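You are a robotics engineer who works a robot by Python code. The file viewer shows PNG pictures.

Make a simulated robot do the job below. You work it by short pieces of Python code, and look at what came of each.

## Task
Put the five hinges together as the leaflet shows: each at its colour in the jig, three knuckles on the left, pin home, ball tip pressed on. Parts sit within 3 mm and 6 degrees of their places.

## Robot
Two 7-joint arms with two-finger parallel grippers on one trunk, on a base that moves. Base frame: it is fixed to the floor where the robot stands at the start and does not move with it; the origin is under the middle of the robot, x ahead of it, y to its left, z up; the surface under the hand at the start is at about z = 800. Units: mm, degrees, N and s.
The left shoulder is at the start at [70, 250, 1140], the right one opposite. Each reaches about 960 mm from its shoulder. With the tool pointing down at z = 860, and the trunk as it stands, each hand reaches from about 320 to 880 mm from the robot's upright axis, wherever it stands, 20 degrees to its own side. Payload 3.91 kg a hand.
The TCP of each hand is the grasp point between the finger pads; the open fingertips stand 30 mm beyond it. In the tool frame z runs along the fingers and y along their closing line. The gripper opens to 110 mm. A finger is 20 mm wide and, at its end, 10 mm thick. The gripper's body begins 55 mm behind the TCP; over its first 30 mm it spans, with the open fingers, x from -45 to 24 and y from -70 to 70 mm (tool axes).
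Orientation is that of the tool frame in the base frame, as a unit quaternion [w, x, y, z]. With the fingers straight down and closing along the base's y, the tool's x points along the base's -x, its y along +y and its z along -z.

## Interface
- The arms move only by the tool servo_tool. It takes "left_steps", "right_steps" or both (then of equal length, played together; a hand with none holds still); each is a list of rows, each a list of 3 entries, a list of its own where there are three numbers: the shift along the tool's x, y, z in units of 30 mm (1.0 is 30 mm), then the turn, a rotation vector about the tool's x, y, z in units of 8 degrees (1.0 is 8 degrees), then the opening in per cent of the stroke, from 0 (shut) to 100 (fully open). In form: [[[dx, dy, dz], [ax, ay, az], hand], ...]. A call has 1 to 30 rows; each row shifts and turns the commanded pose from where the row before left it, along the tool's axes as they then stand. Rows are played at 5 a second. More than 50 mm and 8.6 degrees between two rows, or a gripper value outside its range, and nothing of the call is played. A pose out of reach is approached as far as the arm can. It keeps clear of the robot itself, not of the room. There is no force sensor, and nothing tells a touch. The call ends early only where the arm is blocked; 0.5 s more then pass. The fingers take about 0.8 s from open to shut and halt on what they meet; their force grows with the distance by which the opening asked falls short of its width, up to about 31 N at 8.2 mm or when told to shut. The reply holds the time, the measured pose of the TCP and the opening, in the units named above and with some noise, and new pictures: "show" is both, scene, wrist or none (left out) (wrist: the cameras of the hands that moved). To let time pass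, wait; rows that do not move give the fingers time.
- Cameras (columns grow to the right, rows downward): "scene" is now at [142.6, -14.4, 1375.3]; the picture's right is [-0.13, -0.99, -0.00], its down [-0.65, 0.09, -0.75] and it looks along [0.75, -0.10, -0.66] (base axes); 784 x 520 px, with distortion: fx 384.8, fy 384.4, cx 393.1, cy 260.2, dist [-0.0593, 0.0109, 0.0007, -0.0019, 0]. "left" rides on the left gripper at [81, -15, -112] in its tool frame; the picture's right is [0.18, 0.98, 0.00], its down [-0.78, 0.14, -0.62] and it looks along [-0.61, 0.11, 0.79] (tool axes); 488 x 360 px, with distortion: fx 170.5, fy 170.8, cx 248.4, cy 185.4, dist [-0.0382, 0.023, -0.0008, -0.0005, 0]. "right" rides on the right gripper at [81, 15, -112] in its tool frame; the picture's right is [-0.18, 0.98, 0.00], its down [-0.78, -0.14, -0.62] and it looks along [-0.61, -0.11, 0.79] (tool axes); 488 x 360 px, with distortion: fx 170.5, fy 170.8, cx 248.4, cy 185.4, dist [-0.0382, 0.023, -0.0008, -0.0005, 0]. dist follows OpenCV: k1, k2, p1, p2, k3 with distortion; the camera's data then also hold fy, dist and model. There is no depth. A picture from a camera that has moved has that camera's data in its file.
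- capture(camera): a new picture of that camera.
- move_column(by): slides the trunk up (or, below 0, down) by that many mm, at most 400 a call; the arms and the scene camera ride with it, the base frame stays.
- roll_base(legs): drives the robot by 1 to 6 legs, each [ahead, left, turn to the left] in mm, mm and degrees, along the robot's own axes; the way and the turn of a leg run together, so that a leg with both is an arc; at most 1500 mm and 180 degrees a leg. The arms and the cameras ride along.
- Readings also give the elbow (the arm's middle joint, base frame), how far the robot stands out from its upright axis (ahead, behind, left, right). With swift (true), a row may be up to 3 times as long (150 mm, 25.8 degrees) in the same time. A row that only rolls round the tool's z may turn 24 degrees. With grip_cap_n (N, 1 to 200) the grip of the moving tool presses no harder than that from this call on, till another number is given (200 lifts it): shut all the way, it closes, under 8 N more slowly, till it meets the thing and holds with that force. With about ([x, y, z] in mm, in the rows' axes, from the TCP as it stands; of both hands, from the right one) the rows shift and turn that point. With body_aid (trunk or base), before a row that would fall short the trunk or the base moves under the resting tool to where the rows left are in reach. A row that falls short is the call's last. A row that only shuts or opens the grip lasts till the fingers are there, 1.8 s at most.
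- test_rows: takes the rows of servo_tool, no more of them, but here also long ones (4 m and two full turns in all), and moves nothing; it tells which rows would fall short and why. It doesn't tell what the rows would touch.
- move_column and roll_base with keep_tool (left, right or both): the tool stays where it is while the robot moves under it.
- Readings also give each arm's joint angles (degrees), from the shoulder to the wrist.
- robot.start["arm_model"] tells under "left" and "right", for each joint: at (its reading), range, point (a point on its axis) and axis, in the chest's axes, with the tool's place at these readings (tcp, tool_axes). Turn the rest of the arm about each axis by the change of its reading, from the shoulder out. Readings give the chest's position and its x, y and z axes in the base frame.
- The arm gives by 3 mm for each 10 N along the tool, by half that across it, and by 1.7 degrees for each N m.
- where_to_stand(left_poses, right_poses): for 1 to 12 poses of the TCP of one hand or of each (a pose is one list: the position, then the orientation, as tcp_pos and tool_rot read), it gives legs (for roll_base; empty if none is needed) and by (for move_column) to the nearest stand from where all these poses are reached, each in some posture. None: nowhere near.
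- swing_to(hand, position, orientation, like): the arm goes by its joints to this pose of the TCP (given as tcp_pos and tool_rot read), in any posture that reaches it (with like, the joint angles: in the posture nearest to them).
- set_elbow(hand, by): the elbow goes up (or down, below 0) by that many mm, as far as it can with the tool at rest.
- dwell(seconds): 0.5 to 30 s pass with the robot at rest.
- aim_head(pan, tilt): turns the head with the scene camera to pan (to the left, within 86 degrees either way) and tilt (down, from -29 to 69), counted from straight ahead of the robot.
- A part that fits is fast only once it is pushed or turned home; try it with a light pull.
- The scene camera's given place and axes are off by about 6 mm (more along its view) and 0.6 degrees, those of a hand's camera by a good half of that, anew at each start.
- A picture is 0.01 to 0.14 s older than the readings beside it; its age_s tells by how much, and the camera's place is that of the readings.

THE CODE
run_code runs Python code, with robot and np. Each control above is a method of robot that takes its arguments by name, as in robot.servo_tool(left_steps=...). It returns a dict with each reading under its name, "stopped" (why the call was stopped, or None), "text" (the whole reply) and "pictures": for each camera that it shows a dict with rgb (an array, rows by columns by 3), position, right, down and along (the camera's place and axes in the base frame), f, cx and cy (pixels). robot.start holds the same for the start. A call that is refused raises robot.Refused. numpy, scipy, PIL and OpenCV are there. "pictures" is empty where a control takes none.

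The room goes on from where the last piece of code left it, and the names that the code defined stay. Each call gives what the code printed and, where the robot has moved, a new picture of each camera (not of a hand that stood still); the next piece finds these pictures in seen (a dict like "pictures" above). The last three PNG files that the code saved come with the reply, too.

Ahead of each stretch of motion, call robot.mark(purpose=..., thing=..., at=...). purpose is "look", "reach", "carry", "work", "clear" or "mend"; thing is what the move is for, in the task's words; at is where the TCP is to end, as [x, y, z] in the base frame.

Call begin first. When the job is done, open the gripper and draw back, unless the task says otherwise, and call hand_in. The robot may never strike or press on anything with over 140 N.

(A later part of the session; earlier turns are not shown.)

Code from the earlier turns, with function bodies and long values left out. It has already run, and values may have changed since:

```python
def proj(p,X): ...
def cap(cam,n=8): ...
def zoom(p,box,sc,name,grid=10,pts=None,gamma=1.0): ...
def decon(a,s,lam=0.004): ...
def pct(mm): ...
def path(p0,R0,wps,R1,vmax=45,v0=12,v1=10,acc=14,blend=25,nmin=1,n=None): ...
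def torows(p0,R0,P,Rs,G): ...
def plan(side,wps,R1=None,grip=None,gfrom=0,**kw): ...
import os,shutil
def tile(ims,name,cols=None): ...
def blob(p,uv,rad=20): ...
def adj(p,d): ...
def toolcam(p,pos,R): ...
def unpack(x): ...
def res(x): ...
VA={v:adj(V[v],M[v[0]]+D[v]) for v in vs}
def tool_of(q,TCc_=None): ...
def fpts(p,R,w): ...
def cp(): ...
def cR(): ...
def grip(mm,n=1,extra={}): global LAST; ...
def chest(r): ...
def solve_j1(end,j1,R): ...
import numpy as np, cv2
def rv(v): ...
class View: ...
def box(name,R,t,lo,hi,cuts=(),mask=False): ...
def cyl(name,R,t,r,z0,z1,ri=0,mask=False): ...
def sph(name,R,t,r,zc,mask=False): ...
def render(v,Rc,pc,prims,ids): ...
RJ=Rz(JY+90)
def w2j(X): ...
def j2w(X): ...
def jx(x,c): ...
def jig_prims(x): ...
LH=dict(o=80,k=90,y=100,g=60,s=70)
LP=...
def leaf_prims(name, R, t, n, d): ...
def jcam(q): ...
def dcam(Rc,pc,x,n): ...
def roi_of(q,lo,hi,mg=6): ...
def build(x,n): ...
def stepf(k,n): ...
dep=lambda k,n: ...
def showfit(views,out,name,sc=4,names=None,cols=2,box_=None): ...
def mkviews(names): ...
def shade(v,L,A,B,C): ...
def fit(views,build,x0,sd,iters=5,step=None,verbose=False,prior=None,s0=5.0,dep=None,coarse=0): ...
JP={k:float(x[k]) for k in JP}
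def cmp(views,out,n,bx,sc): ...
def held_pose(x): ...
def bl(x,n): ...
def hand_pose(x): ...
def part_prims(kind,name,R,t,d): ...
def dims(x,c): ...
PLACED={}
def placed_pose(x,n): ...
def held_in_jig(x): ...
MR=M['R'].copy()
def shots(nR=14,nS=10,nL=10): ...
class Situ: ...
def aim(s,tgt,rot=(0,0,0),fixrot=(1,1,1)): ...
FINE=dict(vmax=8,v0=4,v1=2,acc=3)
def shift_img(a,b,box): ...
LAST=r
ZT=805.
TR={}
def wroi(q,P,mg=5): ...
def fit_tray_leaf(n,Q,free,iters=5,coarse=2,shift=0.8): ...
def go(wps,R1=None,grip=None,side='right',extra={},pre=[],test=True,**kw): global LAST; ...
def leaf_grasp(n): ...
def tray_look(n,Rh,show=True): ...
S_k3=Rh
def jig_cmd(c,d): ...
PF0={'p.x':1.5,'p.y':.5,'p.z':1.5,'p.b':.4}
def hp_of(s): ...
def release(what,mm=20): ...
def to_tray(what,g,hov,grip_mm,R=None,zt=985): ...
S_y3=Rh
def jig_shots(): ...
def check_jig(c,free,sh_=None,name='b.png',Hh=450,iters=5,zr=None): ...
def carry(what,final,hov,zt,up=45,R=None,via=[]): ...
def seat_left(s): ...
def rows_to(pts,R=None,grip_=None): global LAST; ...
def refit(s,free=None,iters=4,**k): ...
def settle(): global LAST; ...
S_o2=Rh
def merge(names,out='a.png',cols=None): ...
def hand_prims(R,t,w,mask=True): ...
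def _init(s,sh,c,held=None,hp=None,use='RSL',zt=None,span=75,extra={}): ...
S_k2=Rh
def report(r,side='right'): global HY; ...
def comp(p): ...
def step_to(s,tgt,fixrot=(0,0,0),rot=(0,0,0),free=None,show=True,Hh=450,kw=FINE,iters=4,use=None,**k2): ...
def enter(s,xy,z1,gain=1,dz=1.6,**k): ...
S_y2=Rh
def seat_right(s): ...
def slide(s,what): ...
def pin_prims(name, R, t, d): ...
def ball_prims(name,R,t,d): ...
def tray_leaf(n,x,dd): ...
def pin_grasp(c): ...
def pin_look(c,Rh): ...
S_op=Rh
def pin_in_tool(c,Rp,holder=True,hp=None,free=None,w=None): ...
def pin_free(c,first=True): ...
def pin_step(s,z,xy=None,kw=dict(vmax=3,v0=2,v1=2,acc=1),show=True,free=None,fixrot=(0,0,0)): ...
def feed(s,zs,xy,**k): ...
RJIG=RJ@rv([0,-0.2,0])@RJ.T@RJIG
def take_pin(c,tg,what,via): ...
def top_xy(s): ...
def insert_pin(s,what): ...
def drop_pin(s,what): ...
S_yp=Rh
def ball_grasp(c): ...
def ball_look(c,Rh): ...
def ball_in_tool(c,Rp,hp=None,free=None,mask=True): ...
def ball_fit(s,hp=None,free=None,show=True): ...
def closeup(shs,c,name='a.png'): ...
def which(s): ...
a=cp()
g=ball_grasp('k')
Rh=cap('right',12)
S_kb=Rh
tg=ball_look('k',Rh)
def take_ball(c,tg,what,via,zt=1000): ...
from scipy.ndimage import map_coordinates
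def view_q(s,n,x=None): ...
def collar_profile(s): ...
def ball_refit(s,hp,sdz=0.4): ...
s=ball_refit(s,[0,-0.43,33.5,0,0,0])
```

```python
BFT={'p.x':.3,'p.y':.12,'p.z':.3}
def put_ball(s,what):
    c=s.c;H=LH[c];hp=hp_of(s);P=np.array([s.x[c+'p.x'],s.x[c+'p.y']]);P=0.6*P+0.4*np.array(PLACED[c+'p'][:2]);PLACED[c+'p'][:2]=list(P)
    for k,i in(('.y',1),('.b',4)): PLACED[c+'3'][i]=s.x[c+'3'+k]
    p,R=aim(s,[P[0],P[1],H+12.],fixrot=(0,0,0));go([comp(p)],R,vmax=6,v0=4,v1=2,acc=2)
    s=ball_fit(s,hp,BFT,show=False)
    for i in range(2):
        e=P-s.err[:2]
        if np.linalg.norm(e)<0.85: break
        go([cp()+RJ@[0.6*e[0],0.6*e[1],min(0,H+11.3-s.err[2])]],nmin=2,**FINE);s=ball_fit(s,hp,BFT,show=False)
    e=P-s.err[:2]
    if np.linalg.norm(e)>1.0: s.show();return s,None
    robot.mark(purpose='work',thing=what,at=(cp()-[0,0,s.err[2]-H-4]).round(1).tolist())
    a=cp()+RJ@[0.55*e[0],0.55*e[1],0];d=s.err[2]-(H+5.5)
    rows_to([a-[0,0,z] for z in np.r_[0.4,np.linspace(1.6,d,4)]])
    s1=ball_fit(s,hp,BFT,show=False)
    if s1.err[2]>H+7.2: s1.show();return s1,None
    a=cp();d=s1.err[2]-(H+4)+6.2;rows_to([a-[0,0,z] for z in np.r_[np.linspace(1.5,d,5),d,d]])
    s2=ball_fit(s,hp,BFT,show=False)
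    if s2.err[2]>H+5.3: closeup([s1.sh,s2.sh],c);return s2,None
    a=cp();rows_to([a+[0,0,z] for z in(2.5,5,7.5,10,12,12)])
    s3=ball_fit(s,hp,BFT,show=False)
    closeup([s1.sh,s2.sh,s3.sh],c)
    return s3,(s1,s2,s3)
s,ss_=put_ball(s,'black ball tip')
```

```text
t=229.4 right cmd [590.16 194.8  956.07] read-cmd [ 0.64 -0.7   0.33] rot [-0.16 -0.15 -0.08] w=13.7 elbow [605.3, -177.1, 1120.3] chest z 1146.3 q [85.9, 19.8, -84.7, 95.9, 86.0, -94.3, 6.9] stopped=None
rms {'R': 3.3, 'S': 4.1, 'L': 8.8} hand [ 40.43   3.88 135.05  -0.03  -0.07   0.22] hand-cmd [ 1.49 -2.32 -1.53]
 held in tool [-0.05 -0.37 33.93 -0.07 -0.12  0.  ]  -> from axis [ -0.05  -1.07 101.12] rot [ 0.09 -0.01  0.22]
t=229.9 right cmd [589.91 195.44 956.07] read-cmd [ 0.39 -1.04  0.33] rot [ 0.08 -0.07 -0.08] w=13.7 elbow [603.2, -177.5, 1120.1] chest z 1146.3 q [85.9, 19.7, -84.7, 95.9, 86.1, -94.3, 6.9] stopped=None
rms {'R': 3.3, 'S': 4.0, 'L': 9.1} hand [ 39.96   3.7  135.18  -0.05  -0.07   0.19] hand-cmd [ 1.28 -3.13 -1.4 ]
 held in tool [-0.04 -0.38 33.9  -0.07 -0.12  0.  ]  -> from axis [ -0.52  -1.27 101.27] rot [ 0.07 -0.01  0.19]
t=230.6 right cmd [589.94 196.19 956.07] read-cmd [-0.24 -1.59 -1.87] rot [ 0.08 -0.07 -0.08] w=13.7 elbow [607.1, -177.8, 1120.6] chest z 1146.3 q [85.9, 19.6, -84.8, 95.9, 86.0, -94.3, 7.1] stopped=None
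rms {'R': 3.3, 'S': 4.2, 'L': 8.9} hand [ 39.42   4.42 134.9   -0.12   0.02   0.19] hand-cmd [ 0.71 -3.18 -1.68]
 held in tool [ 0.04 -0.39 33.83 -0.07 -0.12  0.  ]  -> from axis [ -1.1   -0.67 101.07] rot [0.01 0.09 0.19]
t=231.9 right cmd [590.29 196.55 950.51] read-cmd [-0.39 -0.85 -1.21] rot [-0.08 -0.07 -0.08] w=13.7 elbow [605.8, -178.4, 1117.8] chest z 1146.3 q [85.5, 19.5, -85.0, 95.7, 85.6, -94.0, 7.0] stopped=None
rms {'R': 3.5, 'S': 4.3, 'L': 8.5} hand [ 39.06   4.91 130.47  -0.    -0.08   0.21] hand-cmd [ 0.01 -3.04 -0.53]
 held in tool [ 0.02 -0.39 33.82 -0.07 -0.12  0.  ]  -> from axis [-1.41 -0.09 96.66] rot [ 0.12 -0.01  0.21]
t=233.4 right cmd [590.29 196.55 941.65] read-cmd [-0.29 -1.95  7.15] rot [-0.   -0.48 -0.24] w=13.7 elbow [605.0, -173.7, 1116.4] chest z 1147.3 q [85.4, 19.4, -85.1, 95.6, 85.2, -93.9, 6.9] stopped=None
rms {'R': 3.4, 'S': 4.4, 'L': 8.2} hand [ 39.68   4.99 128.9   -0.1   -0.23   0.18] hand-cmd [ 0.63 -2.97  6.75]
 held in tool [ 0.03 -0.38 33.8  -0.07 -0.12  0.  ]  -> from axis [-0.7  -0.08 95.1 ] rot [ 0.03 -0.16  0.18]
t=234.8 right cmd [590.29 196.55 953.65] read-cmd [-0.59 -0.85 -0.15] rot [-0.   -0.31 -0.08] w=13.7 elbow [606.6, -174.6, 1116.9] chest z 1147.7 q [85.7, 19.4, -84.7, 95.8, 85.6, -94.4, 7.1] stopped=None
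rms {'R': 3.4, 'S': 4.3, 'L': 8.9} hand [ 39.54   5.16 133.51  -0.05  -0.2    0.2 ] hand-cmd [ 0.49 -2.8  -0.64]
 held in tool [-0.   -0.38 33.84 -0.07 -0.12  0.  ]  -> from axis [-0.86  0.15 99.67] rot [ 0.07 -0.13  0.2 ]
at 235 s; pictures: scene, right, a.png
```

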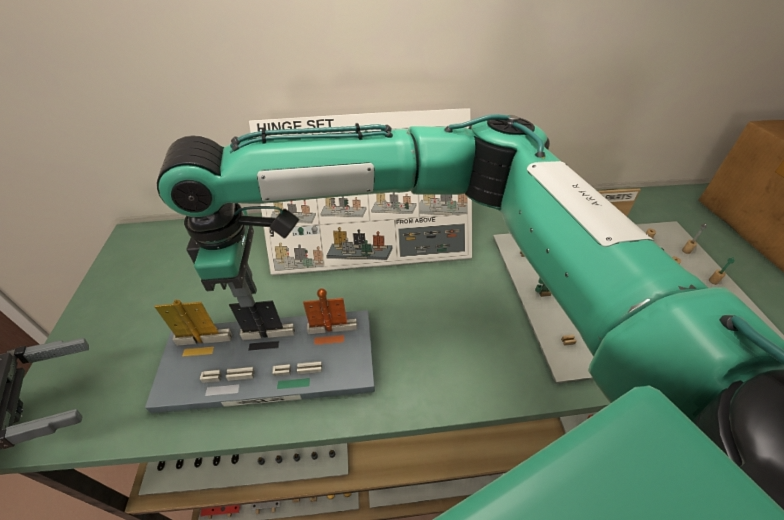

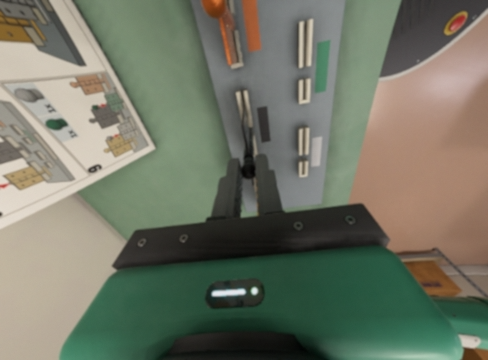

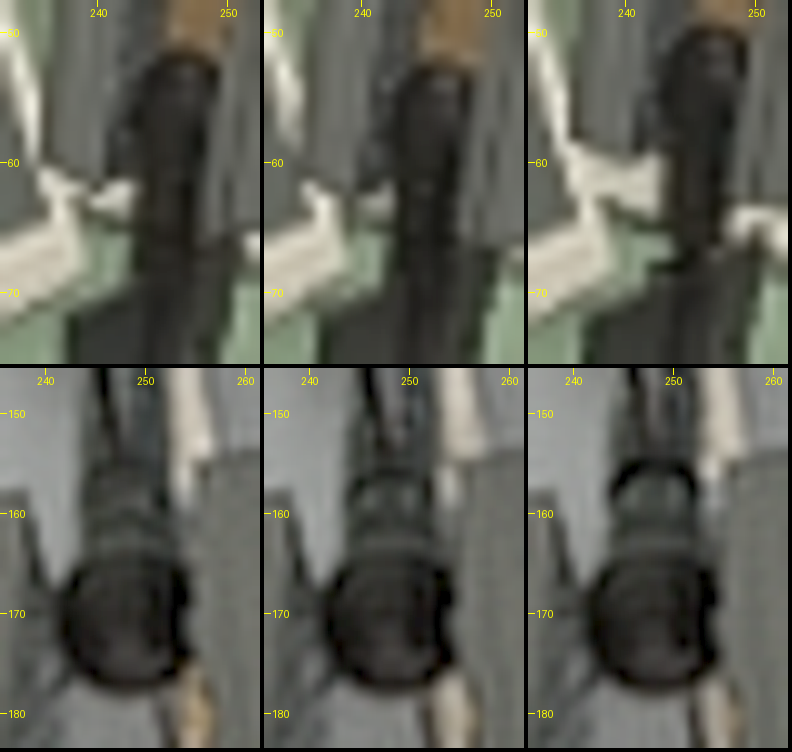

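```python
def set_back(s3,s2,what):
    d=s3.err[2]-s2.err[2]+1.3;a=cp();rows_to([a-[0,0,z] for z in(0.4*d,0.75*d,d)])
    release(what,24);c=s3.c;PLACED[c+'b']=[PLACED[c+'p'][0],PLACED[c+'p'][1],LH[c]+4.8,0,0,0]
set_back(ss_[2],ss_[1],'black ball tip')
x_,_,_=fit_tray_leaf('yb',{'Rk':adj(S_kb,MR),'Ro':adj(S_op,MR)},{'t.x':3,'t.y':3},iters=5,coarse=2);TR['yb'].update(x=x_['t.x'],y=x_['t.y'])
g=ball_grasp('y')+[0,-1.5,0];to_tray('gold ball tip',g,g+[0,0,30],28,zt=995)
settle()
Rh=cap('right',12);S_yb=Rh
tg=ball_look('y',Rh)+[0,-1.5,0]
sj=check_jig('k',{'k3.y':.4,'k3.b':.5,'kb.z':2.,'kb.y':.7,'kb.x':.7},name='y.png',zr=(70,120))
zoom(decon(Rh['f32'],1.,.002),(215,125,285,200),6,'z.png')
merge(['t.png','y.png','z.png'])
```

```text
t=235.5 right cmd [590.29 196.55 947.77] read-cmd [ 1.01 -1.55  1.03] rot [-0.   -0.15 -0.08] w=13.7 elbow [601.8, -176.5, 1117.8] chest z 1147.7 q [85.3, 19.5, -84.8, 95.7, 85.3, -94.1, 6.9] stopped=None
t=236.3 right cmd [590.29 196.55 947.77] read-cmd [-0.29 -1.35  1.33] rot [-0.   -0.15 -0.08] w=23.4 elbow [601.8, -176.5, 1117.8] chest z 1147.7 q [85.2, 19.5, -84.9, 95.7, 85.3, -94.1, 6.9] stopped=None
yb {'Rk': 5.2, 'Ro': 8.7} {'t.x': 574.3, 't.y': -645.6}
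t=242.2 right cmd [ 574.3 -647.1  870. ] read-cmd [-0.2 -1.9 -0.2] rot [-0.16 -0.16  0.  ] w=27.5 elbow [215.1, -600.4, 1154.7] chest z 1134.2 q [80.9, 111.9, -96.3, 88.1, 93.9, -75.1, -93.1] stopped=None
yb {'R': 11.1} {'t.x': 575.96, 't.y': -645.57, 't.z': 805.14}
hand-cmd [ 1.27 -0.36 -0.29] move [  0.39   1.88 -29.57]
rms {'S': 4.9, 'L': 10.8} hand [  39.6  -836.17   50.21   -0.1    -0.12   -0.21] hand-cmd [ 1.28 -0.33 -0.29]
 placed k3 [-0.15  0.07  0.    0.    0.04 -1.  ] sd [0.   0.14 0.   0.   0.15 0.  ]
 placed kb [-1.35  0.33 94.34  0.    0.    0.  ] sd [0.17 0.18 0.24 0.   0.   0.  ]
at 243 s; pictures: scene, right, a.png
```

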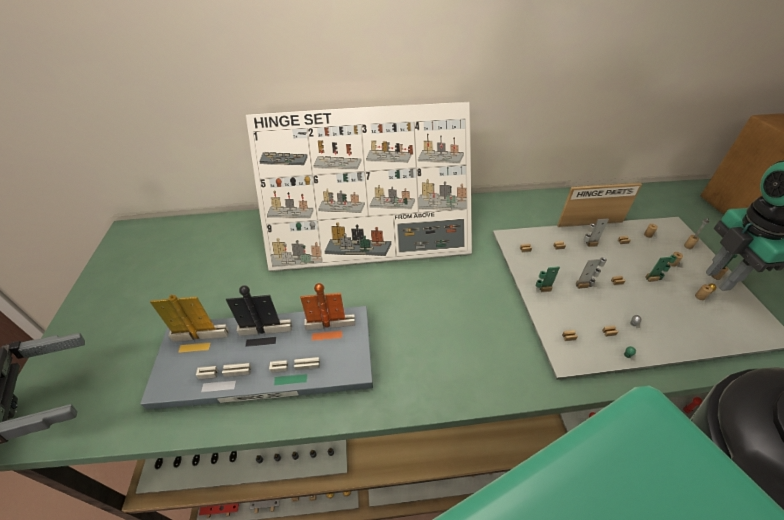

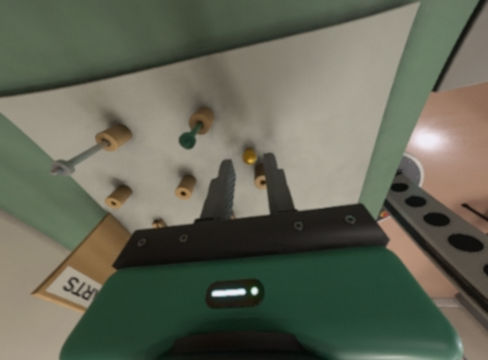

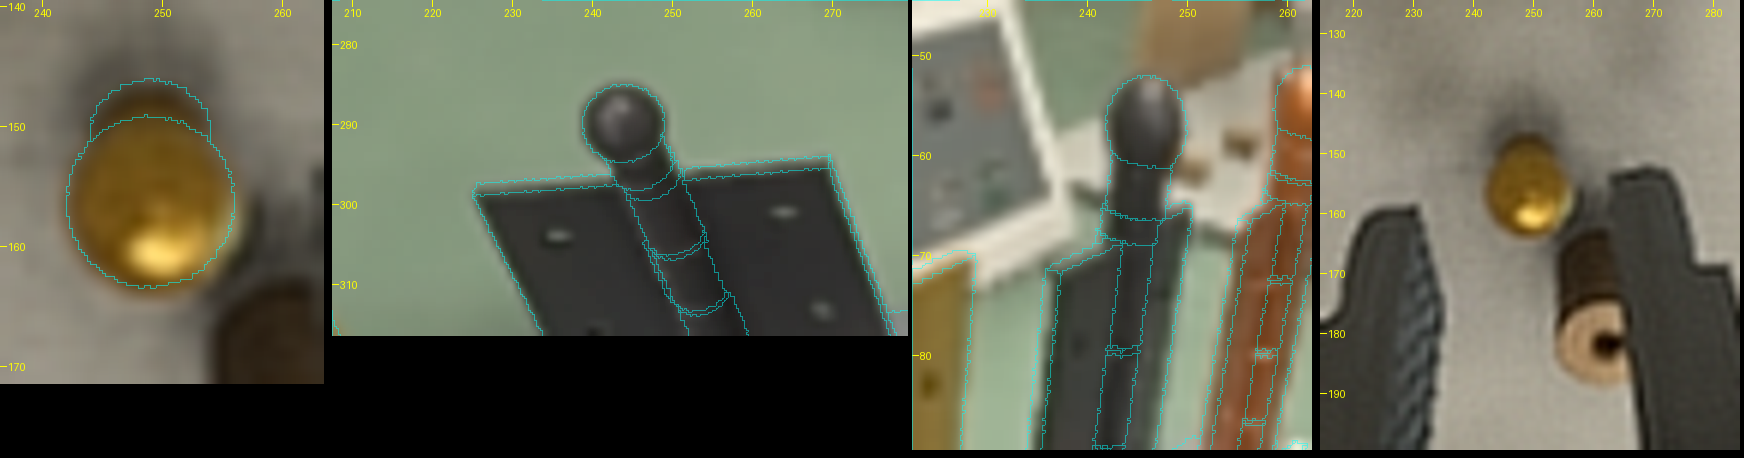

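```python
PLACED['kb']=[-1.2,0.3,94.4,0,0,0]
x_,_,_=fit_tray_leaf('yb',{'Rk':adj(S_kb,MR),'Ry':adj(S_yp,MR),'Rh':adj(Rh,MR)},{'t.x':3,'t.y':3,'rB':.5,'zb':.7,'rc':.3},iters=6,coarse=0,shift=1.5)
LP['y'].update(rB=0.5*(x_['rB']+7.4))
def take_ball(c,tg,what,via,zt=1000):
    go([comp(tg+[0,0,1.0])],grip=21,vmax=9,v0=6,v1=3,acc=3)
    pz=0.5*(LAST['right_tcp_pos'][2]+cp()[2])-ZT-3.0
    hp=ball_in_tool(c,cap('right',12),[0,-0.35,pz,0,0,0],{'p.x':2,'p.y':2,'p.z':.7})
    for i in range(2):
        if abs(hp[1]+0.4)>3 or abs(hp[0])>4.5: raise RuntimeError('look again')
        if abs(hp[1]+0.4)<0.6: break
        rows_to([comp(cp()+cR()@[0,hp[1]+0.4,0])])
        hp=ball_in_tool(c,cap('right',12),hp,{'p.x':2,'p.y':2,'p.z':.5})
    os.rename('t.png','z.png')
    grip(0)
    if not 12<LAST['right_gripper_width']<15.5: raise RuntimeError('grip')
    hp[1]=-0.4;H=LH[c];P=PLACED[c+'p']
    robot.mark(purpose='carry',thing=what,at=jig_cmd(c,[0,0,H+4+hp[2]]).round(1).tolist())
    a=cp();hov=jig_cmd(c,[P[0]-0.4,P[1]+hp[0],H+10+hp[2]+12]);zt=max(zt,hov[2]+25)
    w=[np.r_[a[:2],max(960,zt-50)]]+[np.r_[v,zt] for v in via]+[np.r_[hov[:2],zt],hov];kw=dict(blend=[45]+[60]*len(via)+[22],vmax=49,v1=5,acc=13)
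    if len(plan('right',w,RJIG,v0=7,**kw)[0])>30: go([a+[0,0,45]],vmax=25,v0=7,v1=25,acc=9);go(w,RJIG,v0=25,**kw)
    else: go(w,RJIG,v0=7,**kw)
    settle()
    sh=shots(20,12,24)
    s=Situ(sh,c,c+'b',hp,zt=H+50)
    s.run({'p.x':1.2,'p.y':.25,'p.z':1.0,'p.a':1.,'p.b':1.,c+'p.x':.6,c+'p.y':.6,c+'3.b':.4,c+'3.y':.3},iters=6,coarse=1)
    collar_profile(s)
    s.show('y.png',Hh=450,overlay='both',zr=(H-10,H+50));merge(['y.png','z.png'])
    return s
OFF=np.array([0.3,-2.2,-0.6])
s=take_ball('y',tg,'gold ball tip',[[580,-250]],zt=1010)
```

```text
yb {'Rk': 4.8, 'Ry': 9.8, 'Rh': 10.7} {'t.x': 575.69, 't.y': -645.53, 'rB': 7.52, 'zb': 13.13, 'rc': 5.83}
t=244.0 right cmd [ 574.34 -646.91  841.43] read-cmd [-0.04 -1.79  0.47] rot [-0.08 -0.08  0.  ] w=20.4 elbow [224.4, -600.4, 1150.6] chest z 1134.2 q [80.1, 110.8, -100.1, 87.0, 94.7, -70.7, -93.4] stopped=None
ball [-0.52  0.03 33.7   0.    0.    0.  ] bottom [-0.52  0.03 33.7 ] centre [-0.52  0.03 20.8 ] rms 8.2 {} {'p.x': 0.55, 'p.y': 0.32, 'p.z': 0.67}
t=244.5 right cmd [ 574.34 -646.91  841.43] read-cmd [ 0.06 -1.99  0.27] rot [ 0. -0.  0.] w=13.5 elbow [220.9, -602.2, 1151.1] chest z 1134.2 q [80.1, 110.7, -100.1, 86.9, 94.8, -70.8, -93.5] stopped=None
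t=250.8 right cmd [592.48 304.8  975.8 ] read-cmd [1.42 0.9  0.2 ] rot [-0.08 -0.07  0.  ] w=13.5 elbow [581.9, -64.7, 1120.6] chest z 1135.2 q [87.8, 3.4, -81.5, 75.7, 85.2, -97.6, 2.8] stopped=None
rms {'R': 3.4, 'S': 4.2, 'L': 8.6} hand [ 40.91 113.71 155.24   0.09  -0.12   0.35] hand-cmd [ 1.63 -2.52 -1.06]
 held in tool [-1.78 -0.31 33.69 -0.23 -0.24  0.  ]  -> from axis [  0.33   0.82 121.56] rot [0.32 0.1  0.35]
 placed y3 [-0.1  -0.28  0.    0.   -0.17 -0.75] sd [0.   0.15 0.   0.   0.1  0.  ]
 placed yp [-0.93 -0.15  1.7   0.    0.    0.  ] sd [0.27 0.31 0.   0.   0.   0.  ]
edge strength by tool z: 26.0:14 26.5:14 27.0:6 27.5:9 28.0:14 28.5:7 32.5:8 33.0:17 33.5:23 34.0:23 34.5:17 35.0:10 35.5:8 36.0:10 36.5:11 37.0:10 37.5:10 38.0:12 38.5:10 39.0:7 39.5:6 40.0:9 40.5:8 41.5:7
at 251 s; pictures: scene, right, a.png
```

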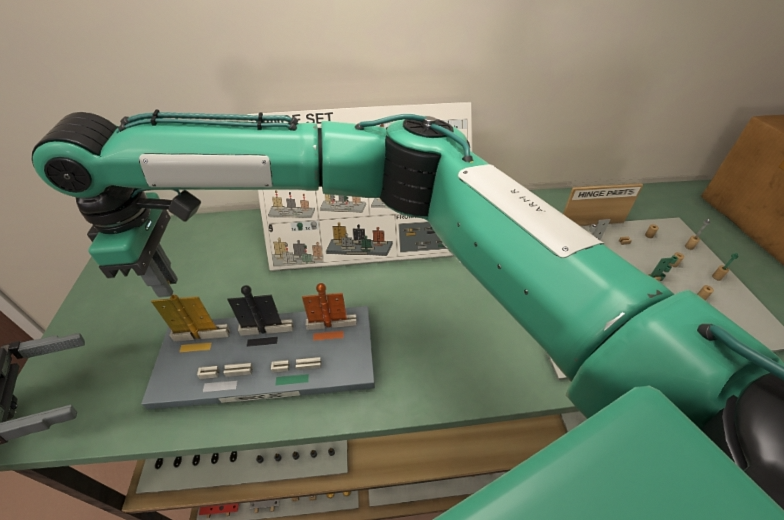

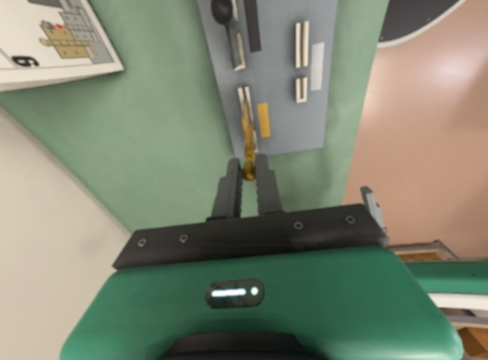

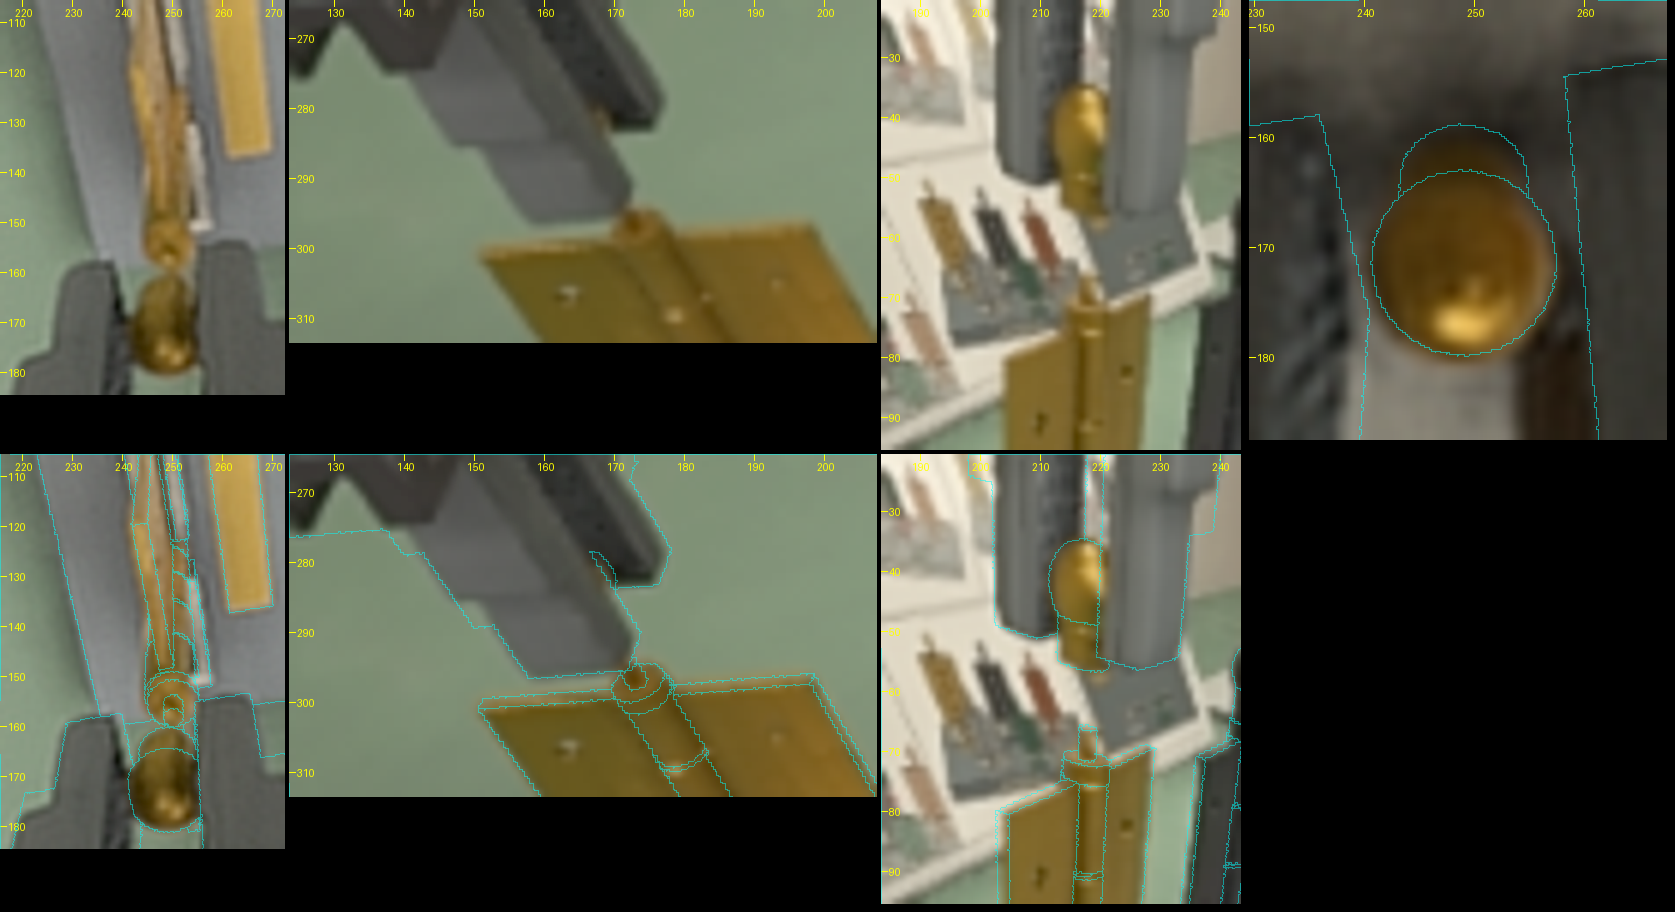

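```python
LP['y']['rB']=7.35
s,ss_=put_ball(s,'gold ball tip')
```

```text
t=252.2 right cmd [591.84 304.31 966.24] read-cmd [ 1.06 -1.11  1.06] rot [-0.08 -0.07  0.09] w=13.5 elbow [583.6, -66.9, 1118.4] chest z 1135.2 q [87.0, 3.6, -81.8, 76.4, 84.6, -97.0, 3.2] stopped=None
rms {'R': 3.5, 'S': 4.1, 'L': 8.0} hand [ 39.14 112.48 146.19   0.08  -0.23   0.36] hand-cmd [ 0.49 -3.25 -0.54]
 held in tool [-1.73 -0.32 33.66 -0.23 -0.24  0.  ]  -> from axis [ -1.36  -0.47 112.54] rot [ 0.32 -0.    0.37]
t=253.5 right cmd [592.09 304.46 959.2 ] read-cmd [ 1.11 -1.86  0.5 ] rot [-0.08 -0.07  0.09] w=13.5 elbow [583.3, -68.2, 1113.8] chest z 1135.3 q [86.4, 3.7, -82.1, 76.4, 84.2, -96.6, 3.0] stopped=None
rms {'R': 3.5, 'S': 4.2, 'L': 7.4} hand [ 39.92 111.93 138.73  -0.04  -0.05   0.32] hand-cmd [ 1.03 -3.95 -0.97]
 held in tool [-1.81 -0.31 33.67 -0.23 -0.24  0.  ]  -> from axis [ -0.7   -1.01 105.07] rot [0.2  0.18 0.32]
t=255.0 right cmd [592.09 304.46 951.93] read-cmd [ 1.41 -2.06  6.87] rot [ 0.16 -0.15 -0.08] w=13.5 elbow [585.6, -69.5, 1114.8] chest z 1128.6 q [87.7, 3.9, -83.4, 76.4, 85.7, -95.6, 3.1] stopped=None
rms {'R': 3.5, 'S': 4.3, 'L': 7.4} hand [ 39.89 111.33 137.43   0.16  -0.14   0.3 ] hand-cmd [ 0.99 -4.56  5.  ]
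 held in tool [-1.79 -0.31 33.71 -0.23 -0.24  0.  ]  -> from axis [ -0.68  -1.52 103.73] rot [0.39 0.09 0.3 ]
t=256.4 right cmd [592.09 304.46 963.93] read-cmd [ 1.31 -1.56  0.07] rot [-0.16  0.01  0.08] w=13.5 elbow [584.3, -68.6, 1117.4] chest z 1127.3 q [88.2, 3.8, -83.0, 76.3, 86.1, -96.2, 3.1] stopped=None
rms {'R': 3.5, 'S': 4.2, 'L': 8.0} hand [ 40.   111.68 143.53   0.11  -0.19   0.32] hand-cmd [ 1.1 -4.2 -0.9]
 held in tool [-1.83 -0.31 33.74 -0.23 -0.24  0.  ]  -> from axis [ -0.54  -1.15 109.8 ] rot [0.34 0.04 0.32]
at 256 s; pictures: scene, right, a.png
```

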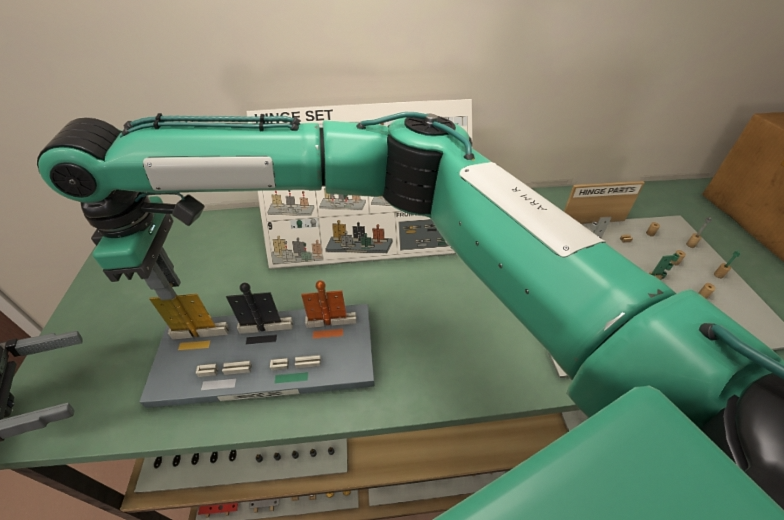

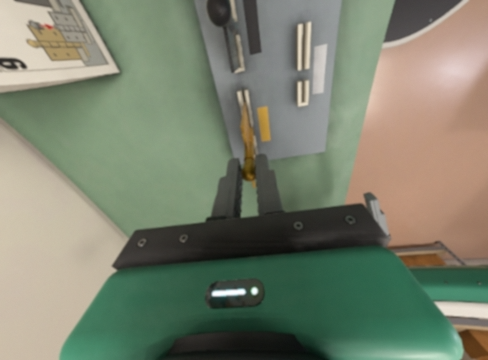

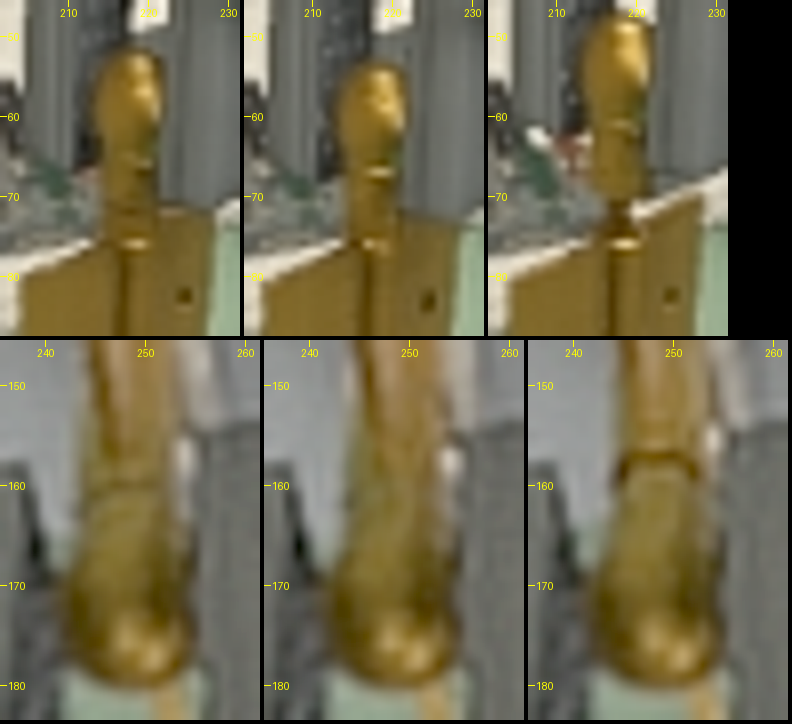

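```python
set_back(ss_[2],ss_[1],'gold ball tip')
QF={'S2':VA['S2'],'Rk':adj(S_k3,MR),'Ry':adj(S_y3,MR),'Rb':adj(S_kb,MR),'Ro':adj(S_o2,MR),'Rz':adj(S_y2,MR),'Rq':adj(S_k2,MR),'R2':VA['R2']}
for n,ks in(('g3',('S2','Rk','Ry','Rb')),('g2',('S2','R2','Rq','Rz')),('s3',('S2','R2','Rz','Rq')),('s2',('S2','Ry','Rz'))):
    x_,_,_=fit_tray_leaf(n,{k:QF[k] for k in ks},{'t.x':2,'t.y':2,'W':1,'H':1,'rk':.3},iters=5,coarse=2,shift=1.2);TR[n].update(x=x_['t.x'],y=x_['t.y'])
g=leaf_grasp('g3');to_tray('green three-knuckle leaf',g,g+[0,0,38],26,zt=1010)
settle()
Rh=cap('right',12);S_g3=Rh
tg=tray_look('g3',Rh)
sj=check_jig('y',{'y3.y':.6,'y3.b':.5,'y2.y':.6,'yb.z':2.,'yb.y':.7,'yb.x':.7},name='y.png',zr=(70,130))
merge(['t.png','y.png'])
```

```text
t=257.2 right cmd [592.09 304.46 956.56] read-cmd [-0.69 -2.46  2.24] rot [-0.   -0.31 -0.08] w=13.5 elbow [587.2, -70.0, 1115.7] chest z 1127.4 q [87.7, 3.9, -83.3, 76.7, 85.6, -95.8, 3.4] stopped=None
t=257.8 right cmd [592.09 304.46 956.56] read-cmd [ 0.91 -1.76 -0.76] rot [-0.08 -0.23 -0.08] w=23.4 elbow [583.4, -66.8, 1115.2] chest z 1127.3 q [87.6, 3.9, -83.4, 76.6, 85.5, -95.7, 3.4] stopped=None
g3 {'S2': 5.8, 'Rk': 4.8, 'Ry': 3.5} {'t.x': 621.27, 't.y': -569.09, 'W': 27.46, 'H': 60.27, 'rk': 5.37}
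g2 {'S2': 7.0, 'R2': 5.6, 'Rq': 5.6, 'Rz': 4.9} {'t.x': 626.77, 't.y': -310.5, 'W': 28.79, 'H': 60.35, 'rk': 5.11}
s3 {'S2': 9.7, 'R2': 6.3, 'Rz': 4.7, 'Rq': 7.2} {'t.x': 623.76, 't.y': -418.58, 'W': 29.68, 'H': 70.51, 'rk': 5.55}
s2 {'S2': 4.6, 'Ry': 5.5, 'Rz': 4.1} {'t.x': 733.17, 't.y': -461.67, 'W': 30.4, 'H': 70.29, 'rk': 5.27}
t=263.5 right cmd [ 621.74 -548.1   905.  ] read-cmd [-0.54 -1.3   2.6 ] rot [-0.16  0.    0.09] w=26.1 elbow [256.6, -598.0, 1155.3] chest z 1136.1 q [79.2, 106.4, -88.2, 97.0, 91.8, -81.0, -78.0] stopped=None
g3 {'R': 4.4} {'t.x': 622.08, 't.y': -568.67, 't.c': -2.42, 't.b': 0.27, 't.z': 804.95}
hand-cmd [-0.59 -1.76  1.24] move [  2.04   2.16 -39.29] yaw hand -1.1840276763165036
rms {'S': 5.2, 'L': 10.4} hand [  83.4  -737.77   86.74   -0.12    0.05   -0.15] hand-cmd [-0.56 -1.77  1.24]
 placed y3 [-0.1  -0.53  0.    0.   -0.34 -0.75] sd [0.   0.17 0.   0.   0.11 0.  ]
 placed y2 [-0.35 -0.22  0.    0.   -0.15  0.  ] sd [0.   0.21 0.   0.   0.   0.  ]
 placed yb [ -1.76  -0.49 104.72   0.     0.     0.  ] sd [0.22 0.23 0.35 0.   0.   0.  ]
at 264 s; pictures: scene, right, a.png
```

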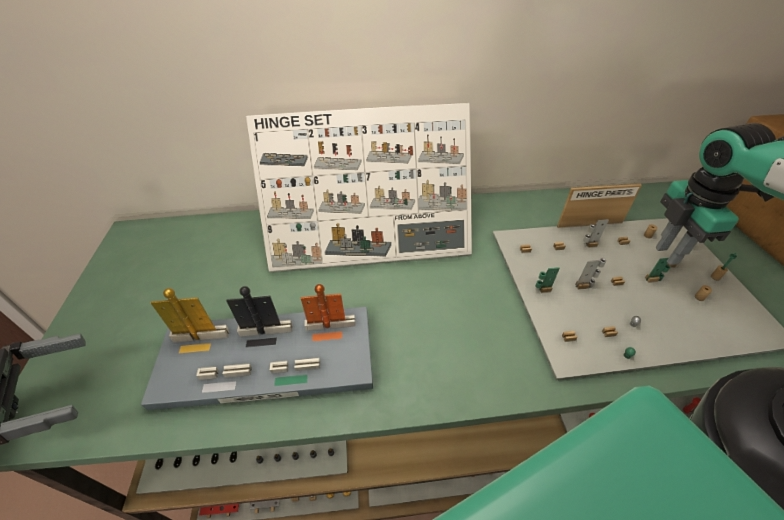

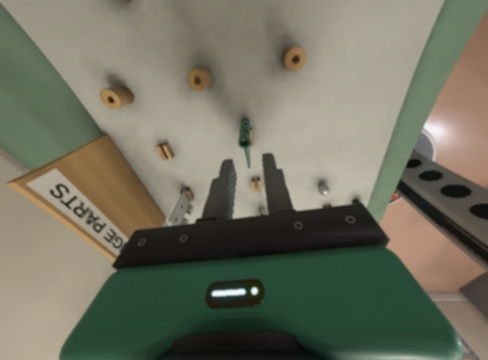

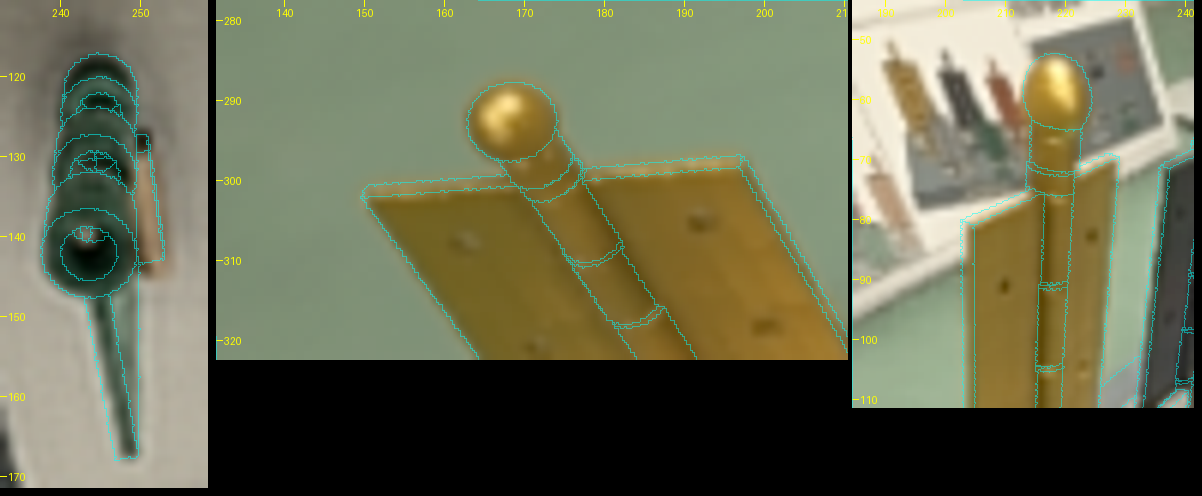

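```python
PLACED['yb']=[-1.6,-0.5,104.6,0,0,0]
go([comp(tg)],vmax=14,v0=8,v1=4,acc=5)
grip(0)
OFF=np.array([0.,-2.0,-0.6])
carry('green three-knuckle leaf',jig_cmd('g',[0,21,62]),jig_cmd('g',[0,21,62+18]),990,via=[[540,-20,990]])
settle()
s=Situ(shots(),'g','g3',[21,-0.35,61.5,0.15,0,0.1]).run({**PF0,'p.y':.3,'hg':.5,'sg':.5},iters=5,coarse=2);s.show(Hh=550)
```

```text
t=265.5 right cmd [ 623.79 -547.02  865.71] read-cmd [ 0.01 -3.08  1.19] rot [-0.16  0.    0.09] w=26.1 elbow [266.5, -597.2, 1156.4] chest z 1136.1 q [76.8, 104.8, -92.2, 95.7, 91.8, -74.7, -78.0] stopped=None
t=266.0 right cmd [ 623.79 -547.02  865.71] read-cmd [-0.99 -1.78  0.29] rot [0.   0.16 0.  ] w=1.7 elbow [266.5, -597.2, 1156.4] chest z 1137.0 q [76.8, 104.7, -92.2, 95.6, 91.9, -74.9, -78.0] stopped=None
t=271.7 right cmd [517.1  163.11 900.1 ] read-cmd [ 0.6  -3.11  1.6 ] rot [-0.16 -0.15  0.  ] w=1.6 elbow [603.4, -199.0, 1077.1] chest z 1133.8 q [81.1, 22.8, -86.4, 110.2, 81.7, -93.1, 17.9] stopped=None
rms {'R': 3.6, 'S': 4.4, 'L': 6.4} hand [-33.44 -30.6   81.88  -0.34  -0.38   0.26] hand-cmd [ 0.09 -3.8   1.28]
 held in tool [19.38 -0.42 59.86  0.15 -0.09  0.1 ]  -> from axis [ 1.08 -0.46 22.11] rot [-0.25 -0.53  0.16]
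  {'hg': 10.9, 'sg': 28.73}
at 272 s; pictures: scene, right, a.png
```

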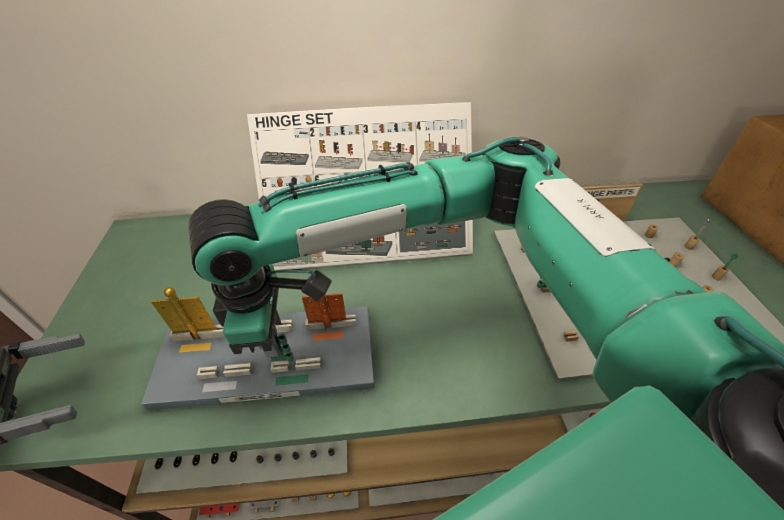

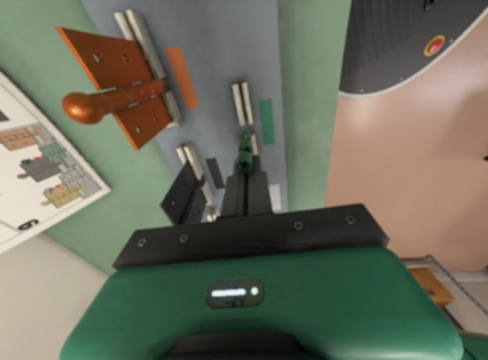

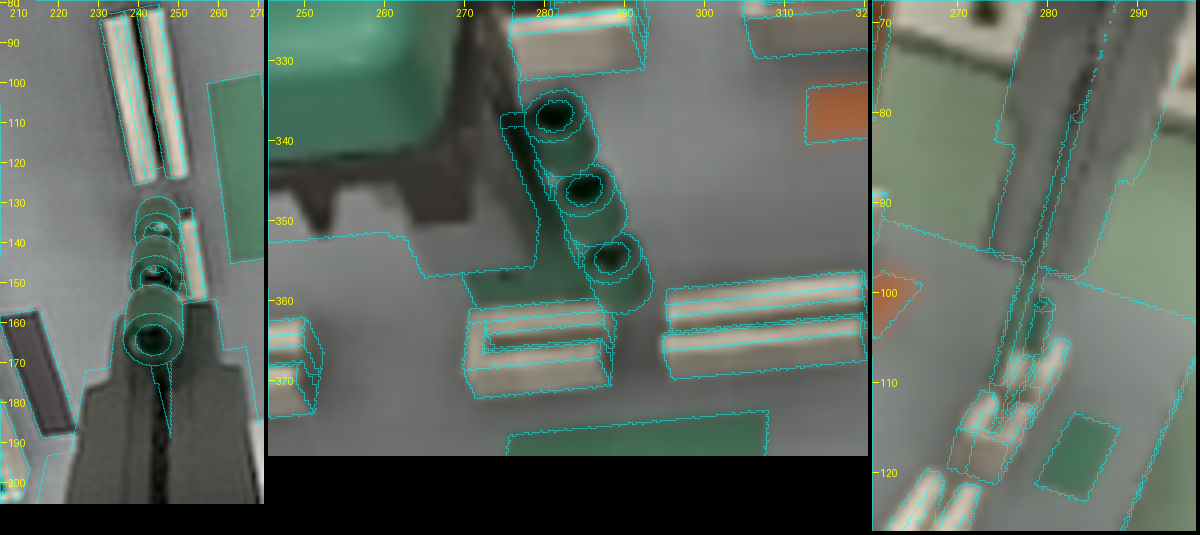

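```python
JP['hg']=11.0;JP['hs']=12.7
def seat_left(s):
    h=JP['h'+s.c]
    s=step_to(s,[0,-0.15,h+1.6],fixrot=(0.5,0.6,0.7),show=False)
    if np.abs(s.err[:2]-[0,-0.15]).max()>1.3: s.show();return s,False
    t=np.where(np.abs(s.err[:2]-[0,-0.15])>0.25,[0,-0.15],s.err[:2])
    s=enter(s,t,h-5.5)
    if s.err[2]>h-3.5: s.show();return s,False
    s=step_to(s,[0 if abs(s.err[0])>0.3 else s.err[0],0.1,-1.5],kw=dict(vmax=3,v0=2,v1=1.5,acc=1));return s,s.err[2]<0.4
s,ok=seat_left(s);print(ok)
```

```text
t=273.3 right cmd [516.4  163.31 890.64] read-cmd [ 0.2  -1.41  1.36] rot [-0.29  0.02  0.2 ] w=1.6 elbow [603.0, -197.7, 1070.0] chest z 1133.9 q [80.1, 22.7, -86.9, 109.7, 81.1, -92.5, 17.5] stopped=None
rms {'R': 3.5, 'S': 4.4, 'L': 4.3} hand [-33.75 -30.04  71.91  -0.31   0.18   0.22] hand-cmd [ 0.48 -3.42  0.77]
 held in tool [19.24 -0.45 59.6   0.15 -0.09  0.1 ]  -> from axis [ 0.2   0.28 12.39] rot [-0.22  0.03  0.12]
t=274.7 right cmd [516.39 163.09 883.75] read-cmd [-0.59 -1.59  6.55] rot [-0.05 -0.23  0.03] w=1.6 elbow [602.4, -200.5, 1070.0] chest z 1134.2 q [79.9, 22.8, -87.0, 109.8, 80.6, -92.2, 17.6] stopped=None
rms {'R': 3.4, 'S': 4.3, 'L': 4.4} hand [-34.19 -29.66  70.33   0.01  -0.04   0.23] hand-cmd [ 0.05 -2.82  6.08]
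 held in tool [19.21 -0.46 59.71  0.15 -0.09  0.1 ]  -> from axis [ 0.    1.02 10.59] rot [ 0.1  -0.19  0.13]
False
at 275 s; pictures: scene, right, a.png
```

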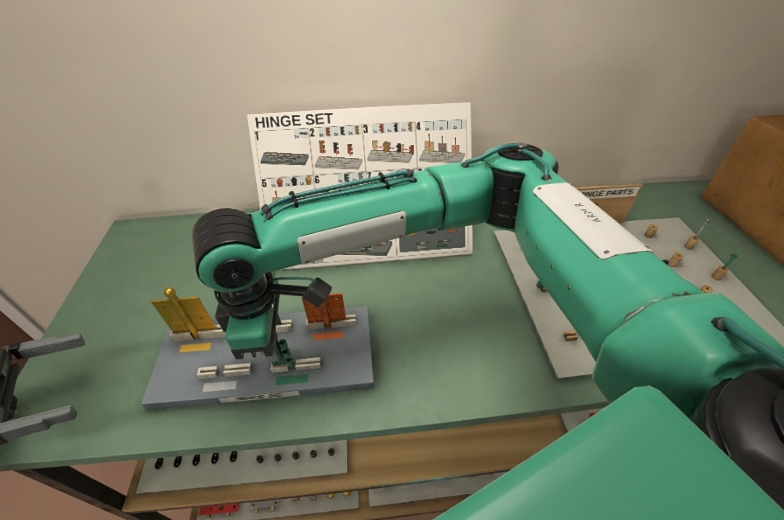

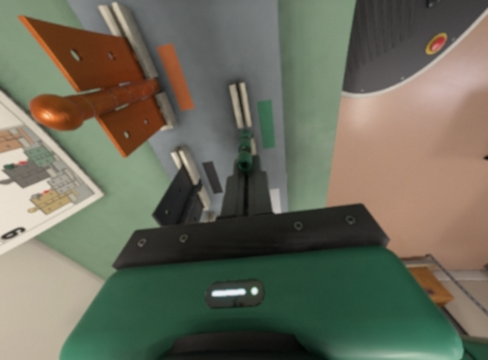

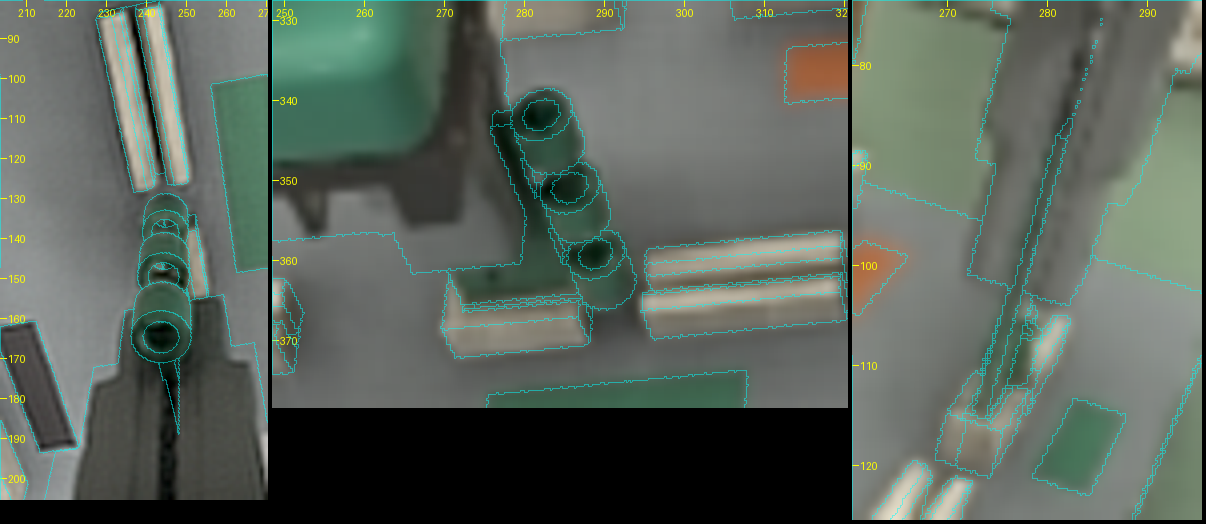

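```python
robot.mark(purpose='mend',thing='green three-knuckle leaf',at=(cp()+[0,-0.8,6.3]).round(1).tolist())
a=cp();rows_to([a+[0,0,3],a+[0,0,5.8],a+RJ@[0,-0.8,6.4]])
s=refit(s)
```

```text
t=275.5 right cmd [516.37 162.29 890.15] read-cmd [ 1.53 -0.39  0.05] rot [-0.13  0.02  0.04] w=1.6 elbow [602.3, -202.5, 1068.9] chest z 1134.2 q [79.9, 22.8, -86.9, 109.7, 81.0, -92.4, 17.5] stopped=None
rms {'R': 3.6, 'S': 4.4, 'L': 4.4} hand [-33.65 -30.21  70.86  -0.21   0.29   0.24] hand-cmd [ 0.59 -2.58  0.21]
 held in tool [19.17 -0.48 59.76  0.15 -0.09  0.1 ]  -> from axis [ 0.23  0.28 11.14] rot [-0.12  0.14  0.14]
at 276 s; pictures: scene
```

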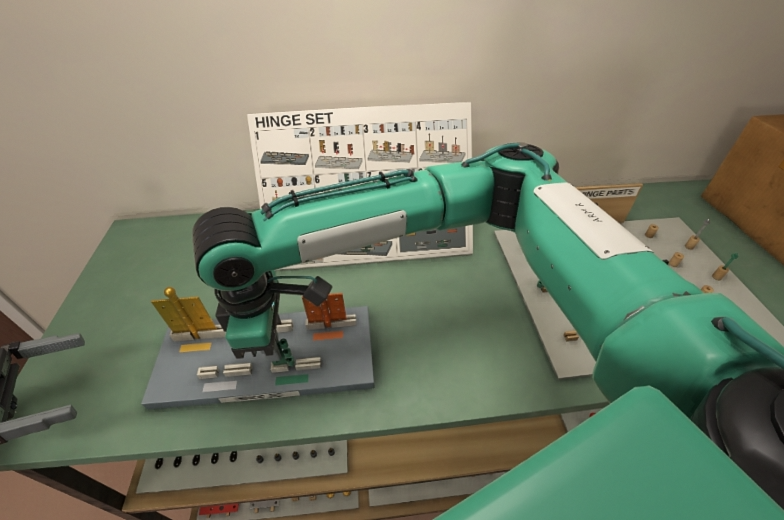

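```python
robot.mark(purpose='carry',thing='green three-knuckle leaf',at=(cp()+[0,-0.5,-12]).round(1).tolist())
a=cp()+RJ@[-0.1,-0.7,0];rows_to([a,a-[0,0,0.8],a-[0,0,2.2],a-[0,0,3.8]])
s=refit(s)
if s.err[2]<8.8:
    s=step_to(s,[s.err[0],0.5*(s.err[1]+0.0),-1.5],kw=dict(vmax=3,v0=2,v1=1.5,acc=1))
else: s.show()
```

```text
t=276.6 right cmd [516.26 161.6  886.35] read-cmd [ 0.74 -1.3   0.05] rot [-0.13  0.02  0.04] w=1.6 elbow [602.2, -201.5, 1066.8] chest z 1134.3 q [79.6, 22.8, -87.1, 109.8, 80.6, -92.2, 17.5] stopped=None
rms {'R': 3.5, 'S': 4.4, 'L': 4.7} hand [-34.32 -30.95  67.85  -0.31   0.27   0.24] hand-cmd [ 0.02 -2.61  1.  ]
 held in tool [19.29 -0.5  60.03  0.15 -0.09  0.1 ]  -> from axis [-0.4  -0.69  7.89] rot [-0.22  0.12  0.14]
t=277.9 right cmd [516.26 161.77 876.96] read-cmd [-0.86 -1.37  1.94] rot [ 0.03 -0.15  0.03] w=1.6 elbow [601.0, -204.0, 1067.7] chest z 1138.3 q [79.1, 22.9, -88.2, 109.7, 79.5, -90.9, 17.5] stopped=None
rms {'R': 3.4, 'S': 4.0, 'L': 4.2} hand [-34.6  -31.02  60.18   0.12   0.13   0.22] hand-cmd [-0.26 -2.86  2.72]
 held in tool [19.34 -0.54 60.08  0.15 -0.09  0.1 ]  -> from axis [-0.5  -0.37  0.03] rot [ 0.21 -0.02  0.12]
at 278 s; pictures: scene, right, a.png
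```

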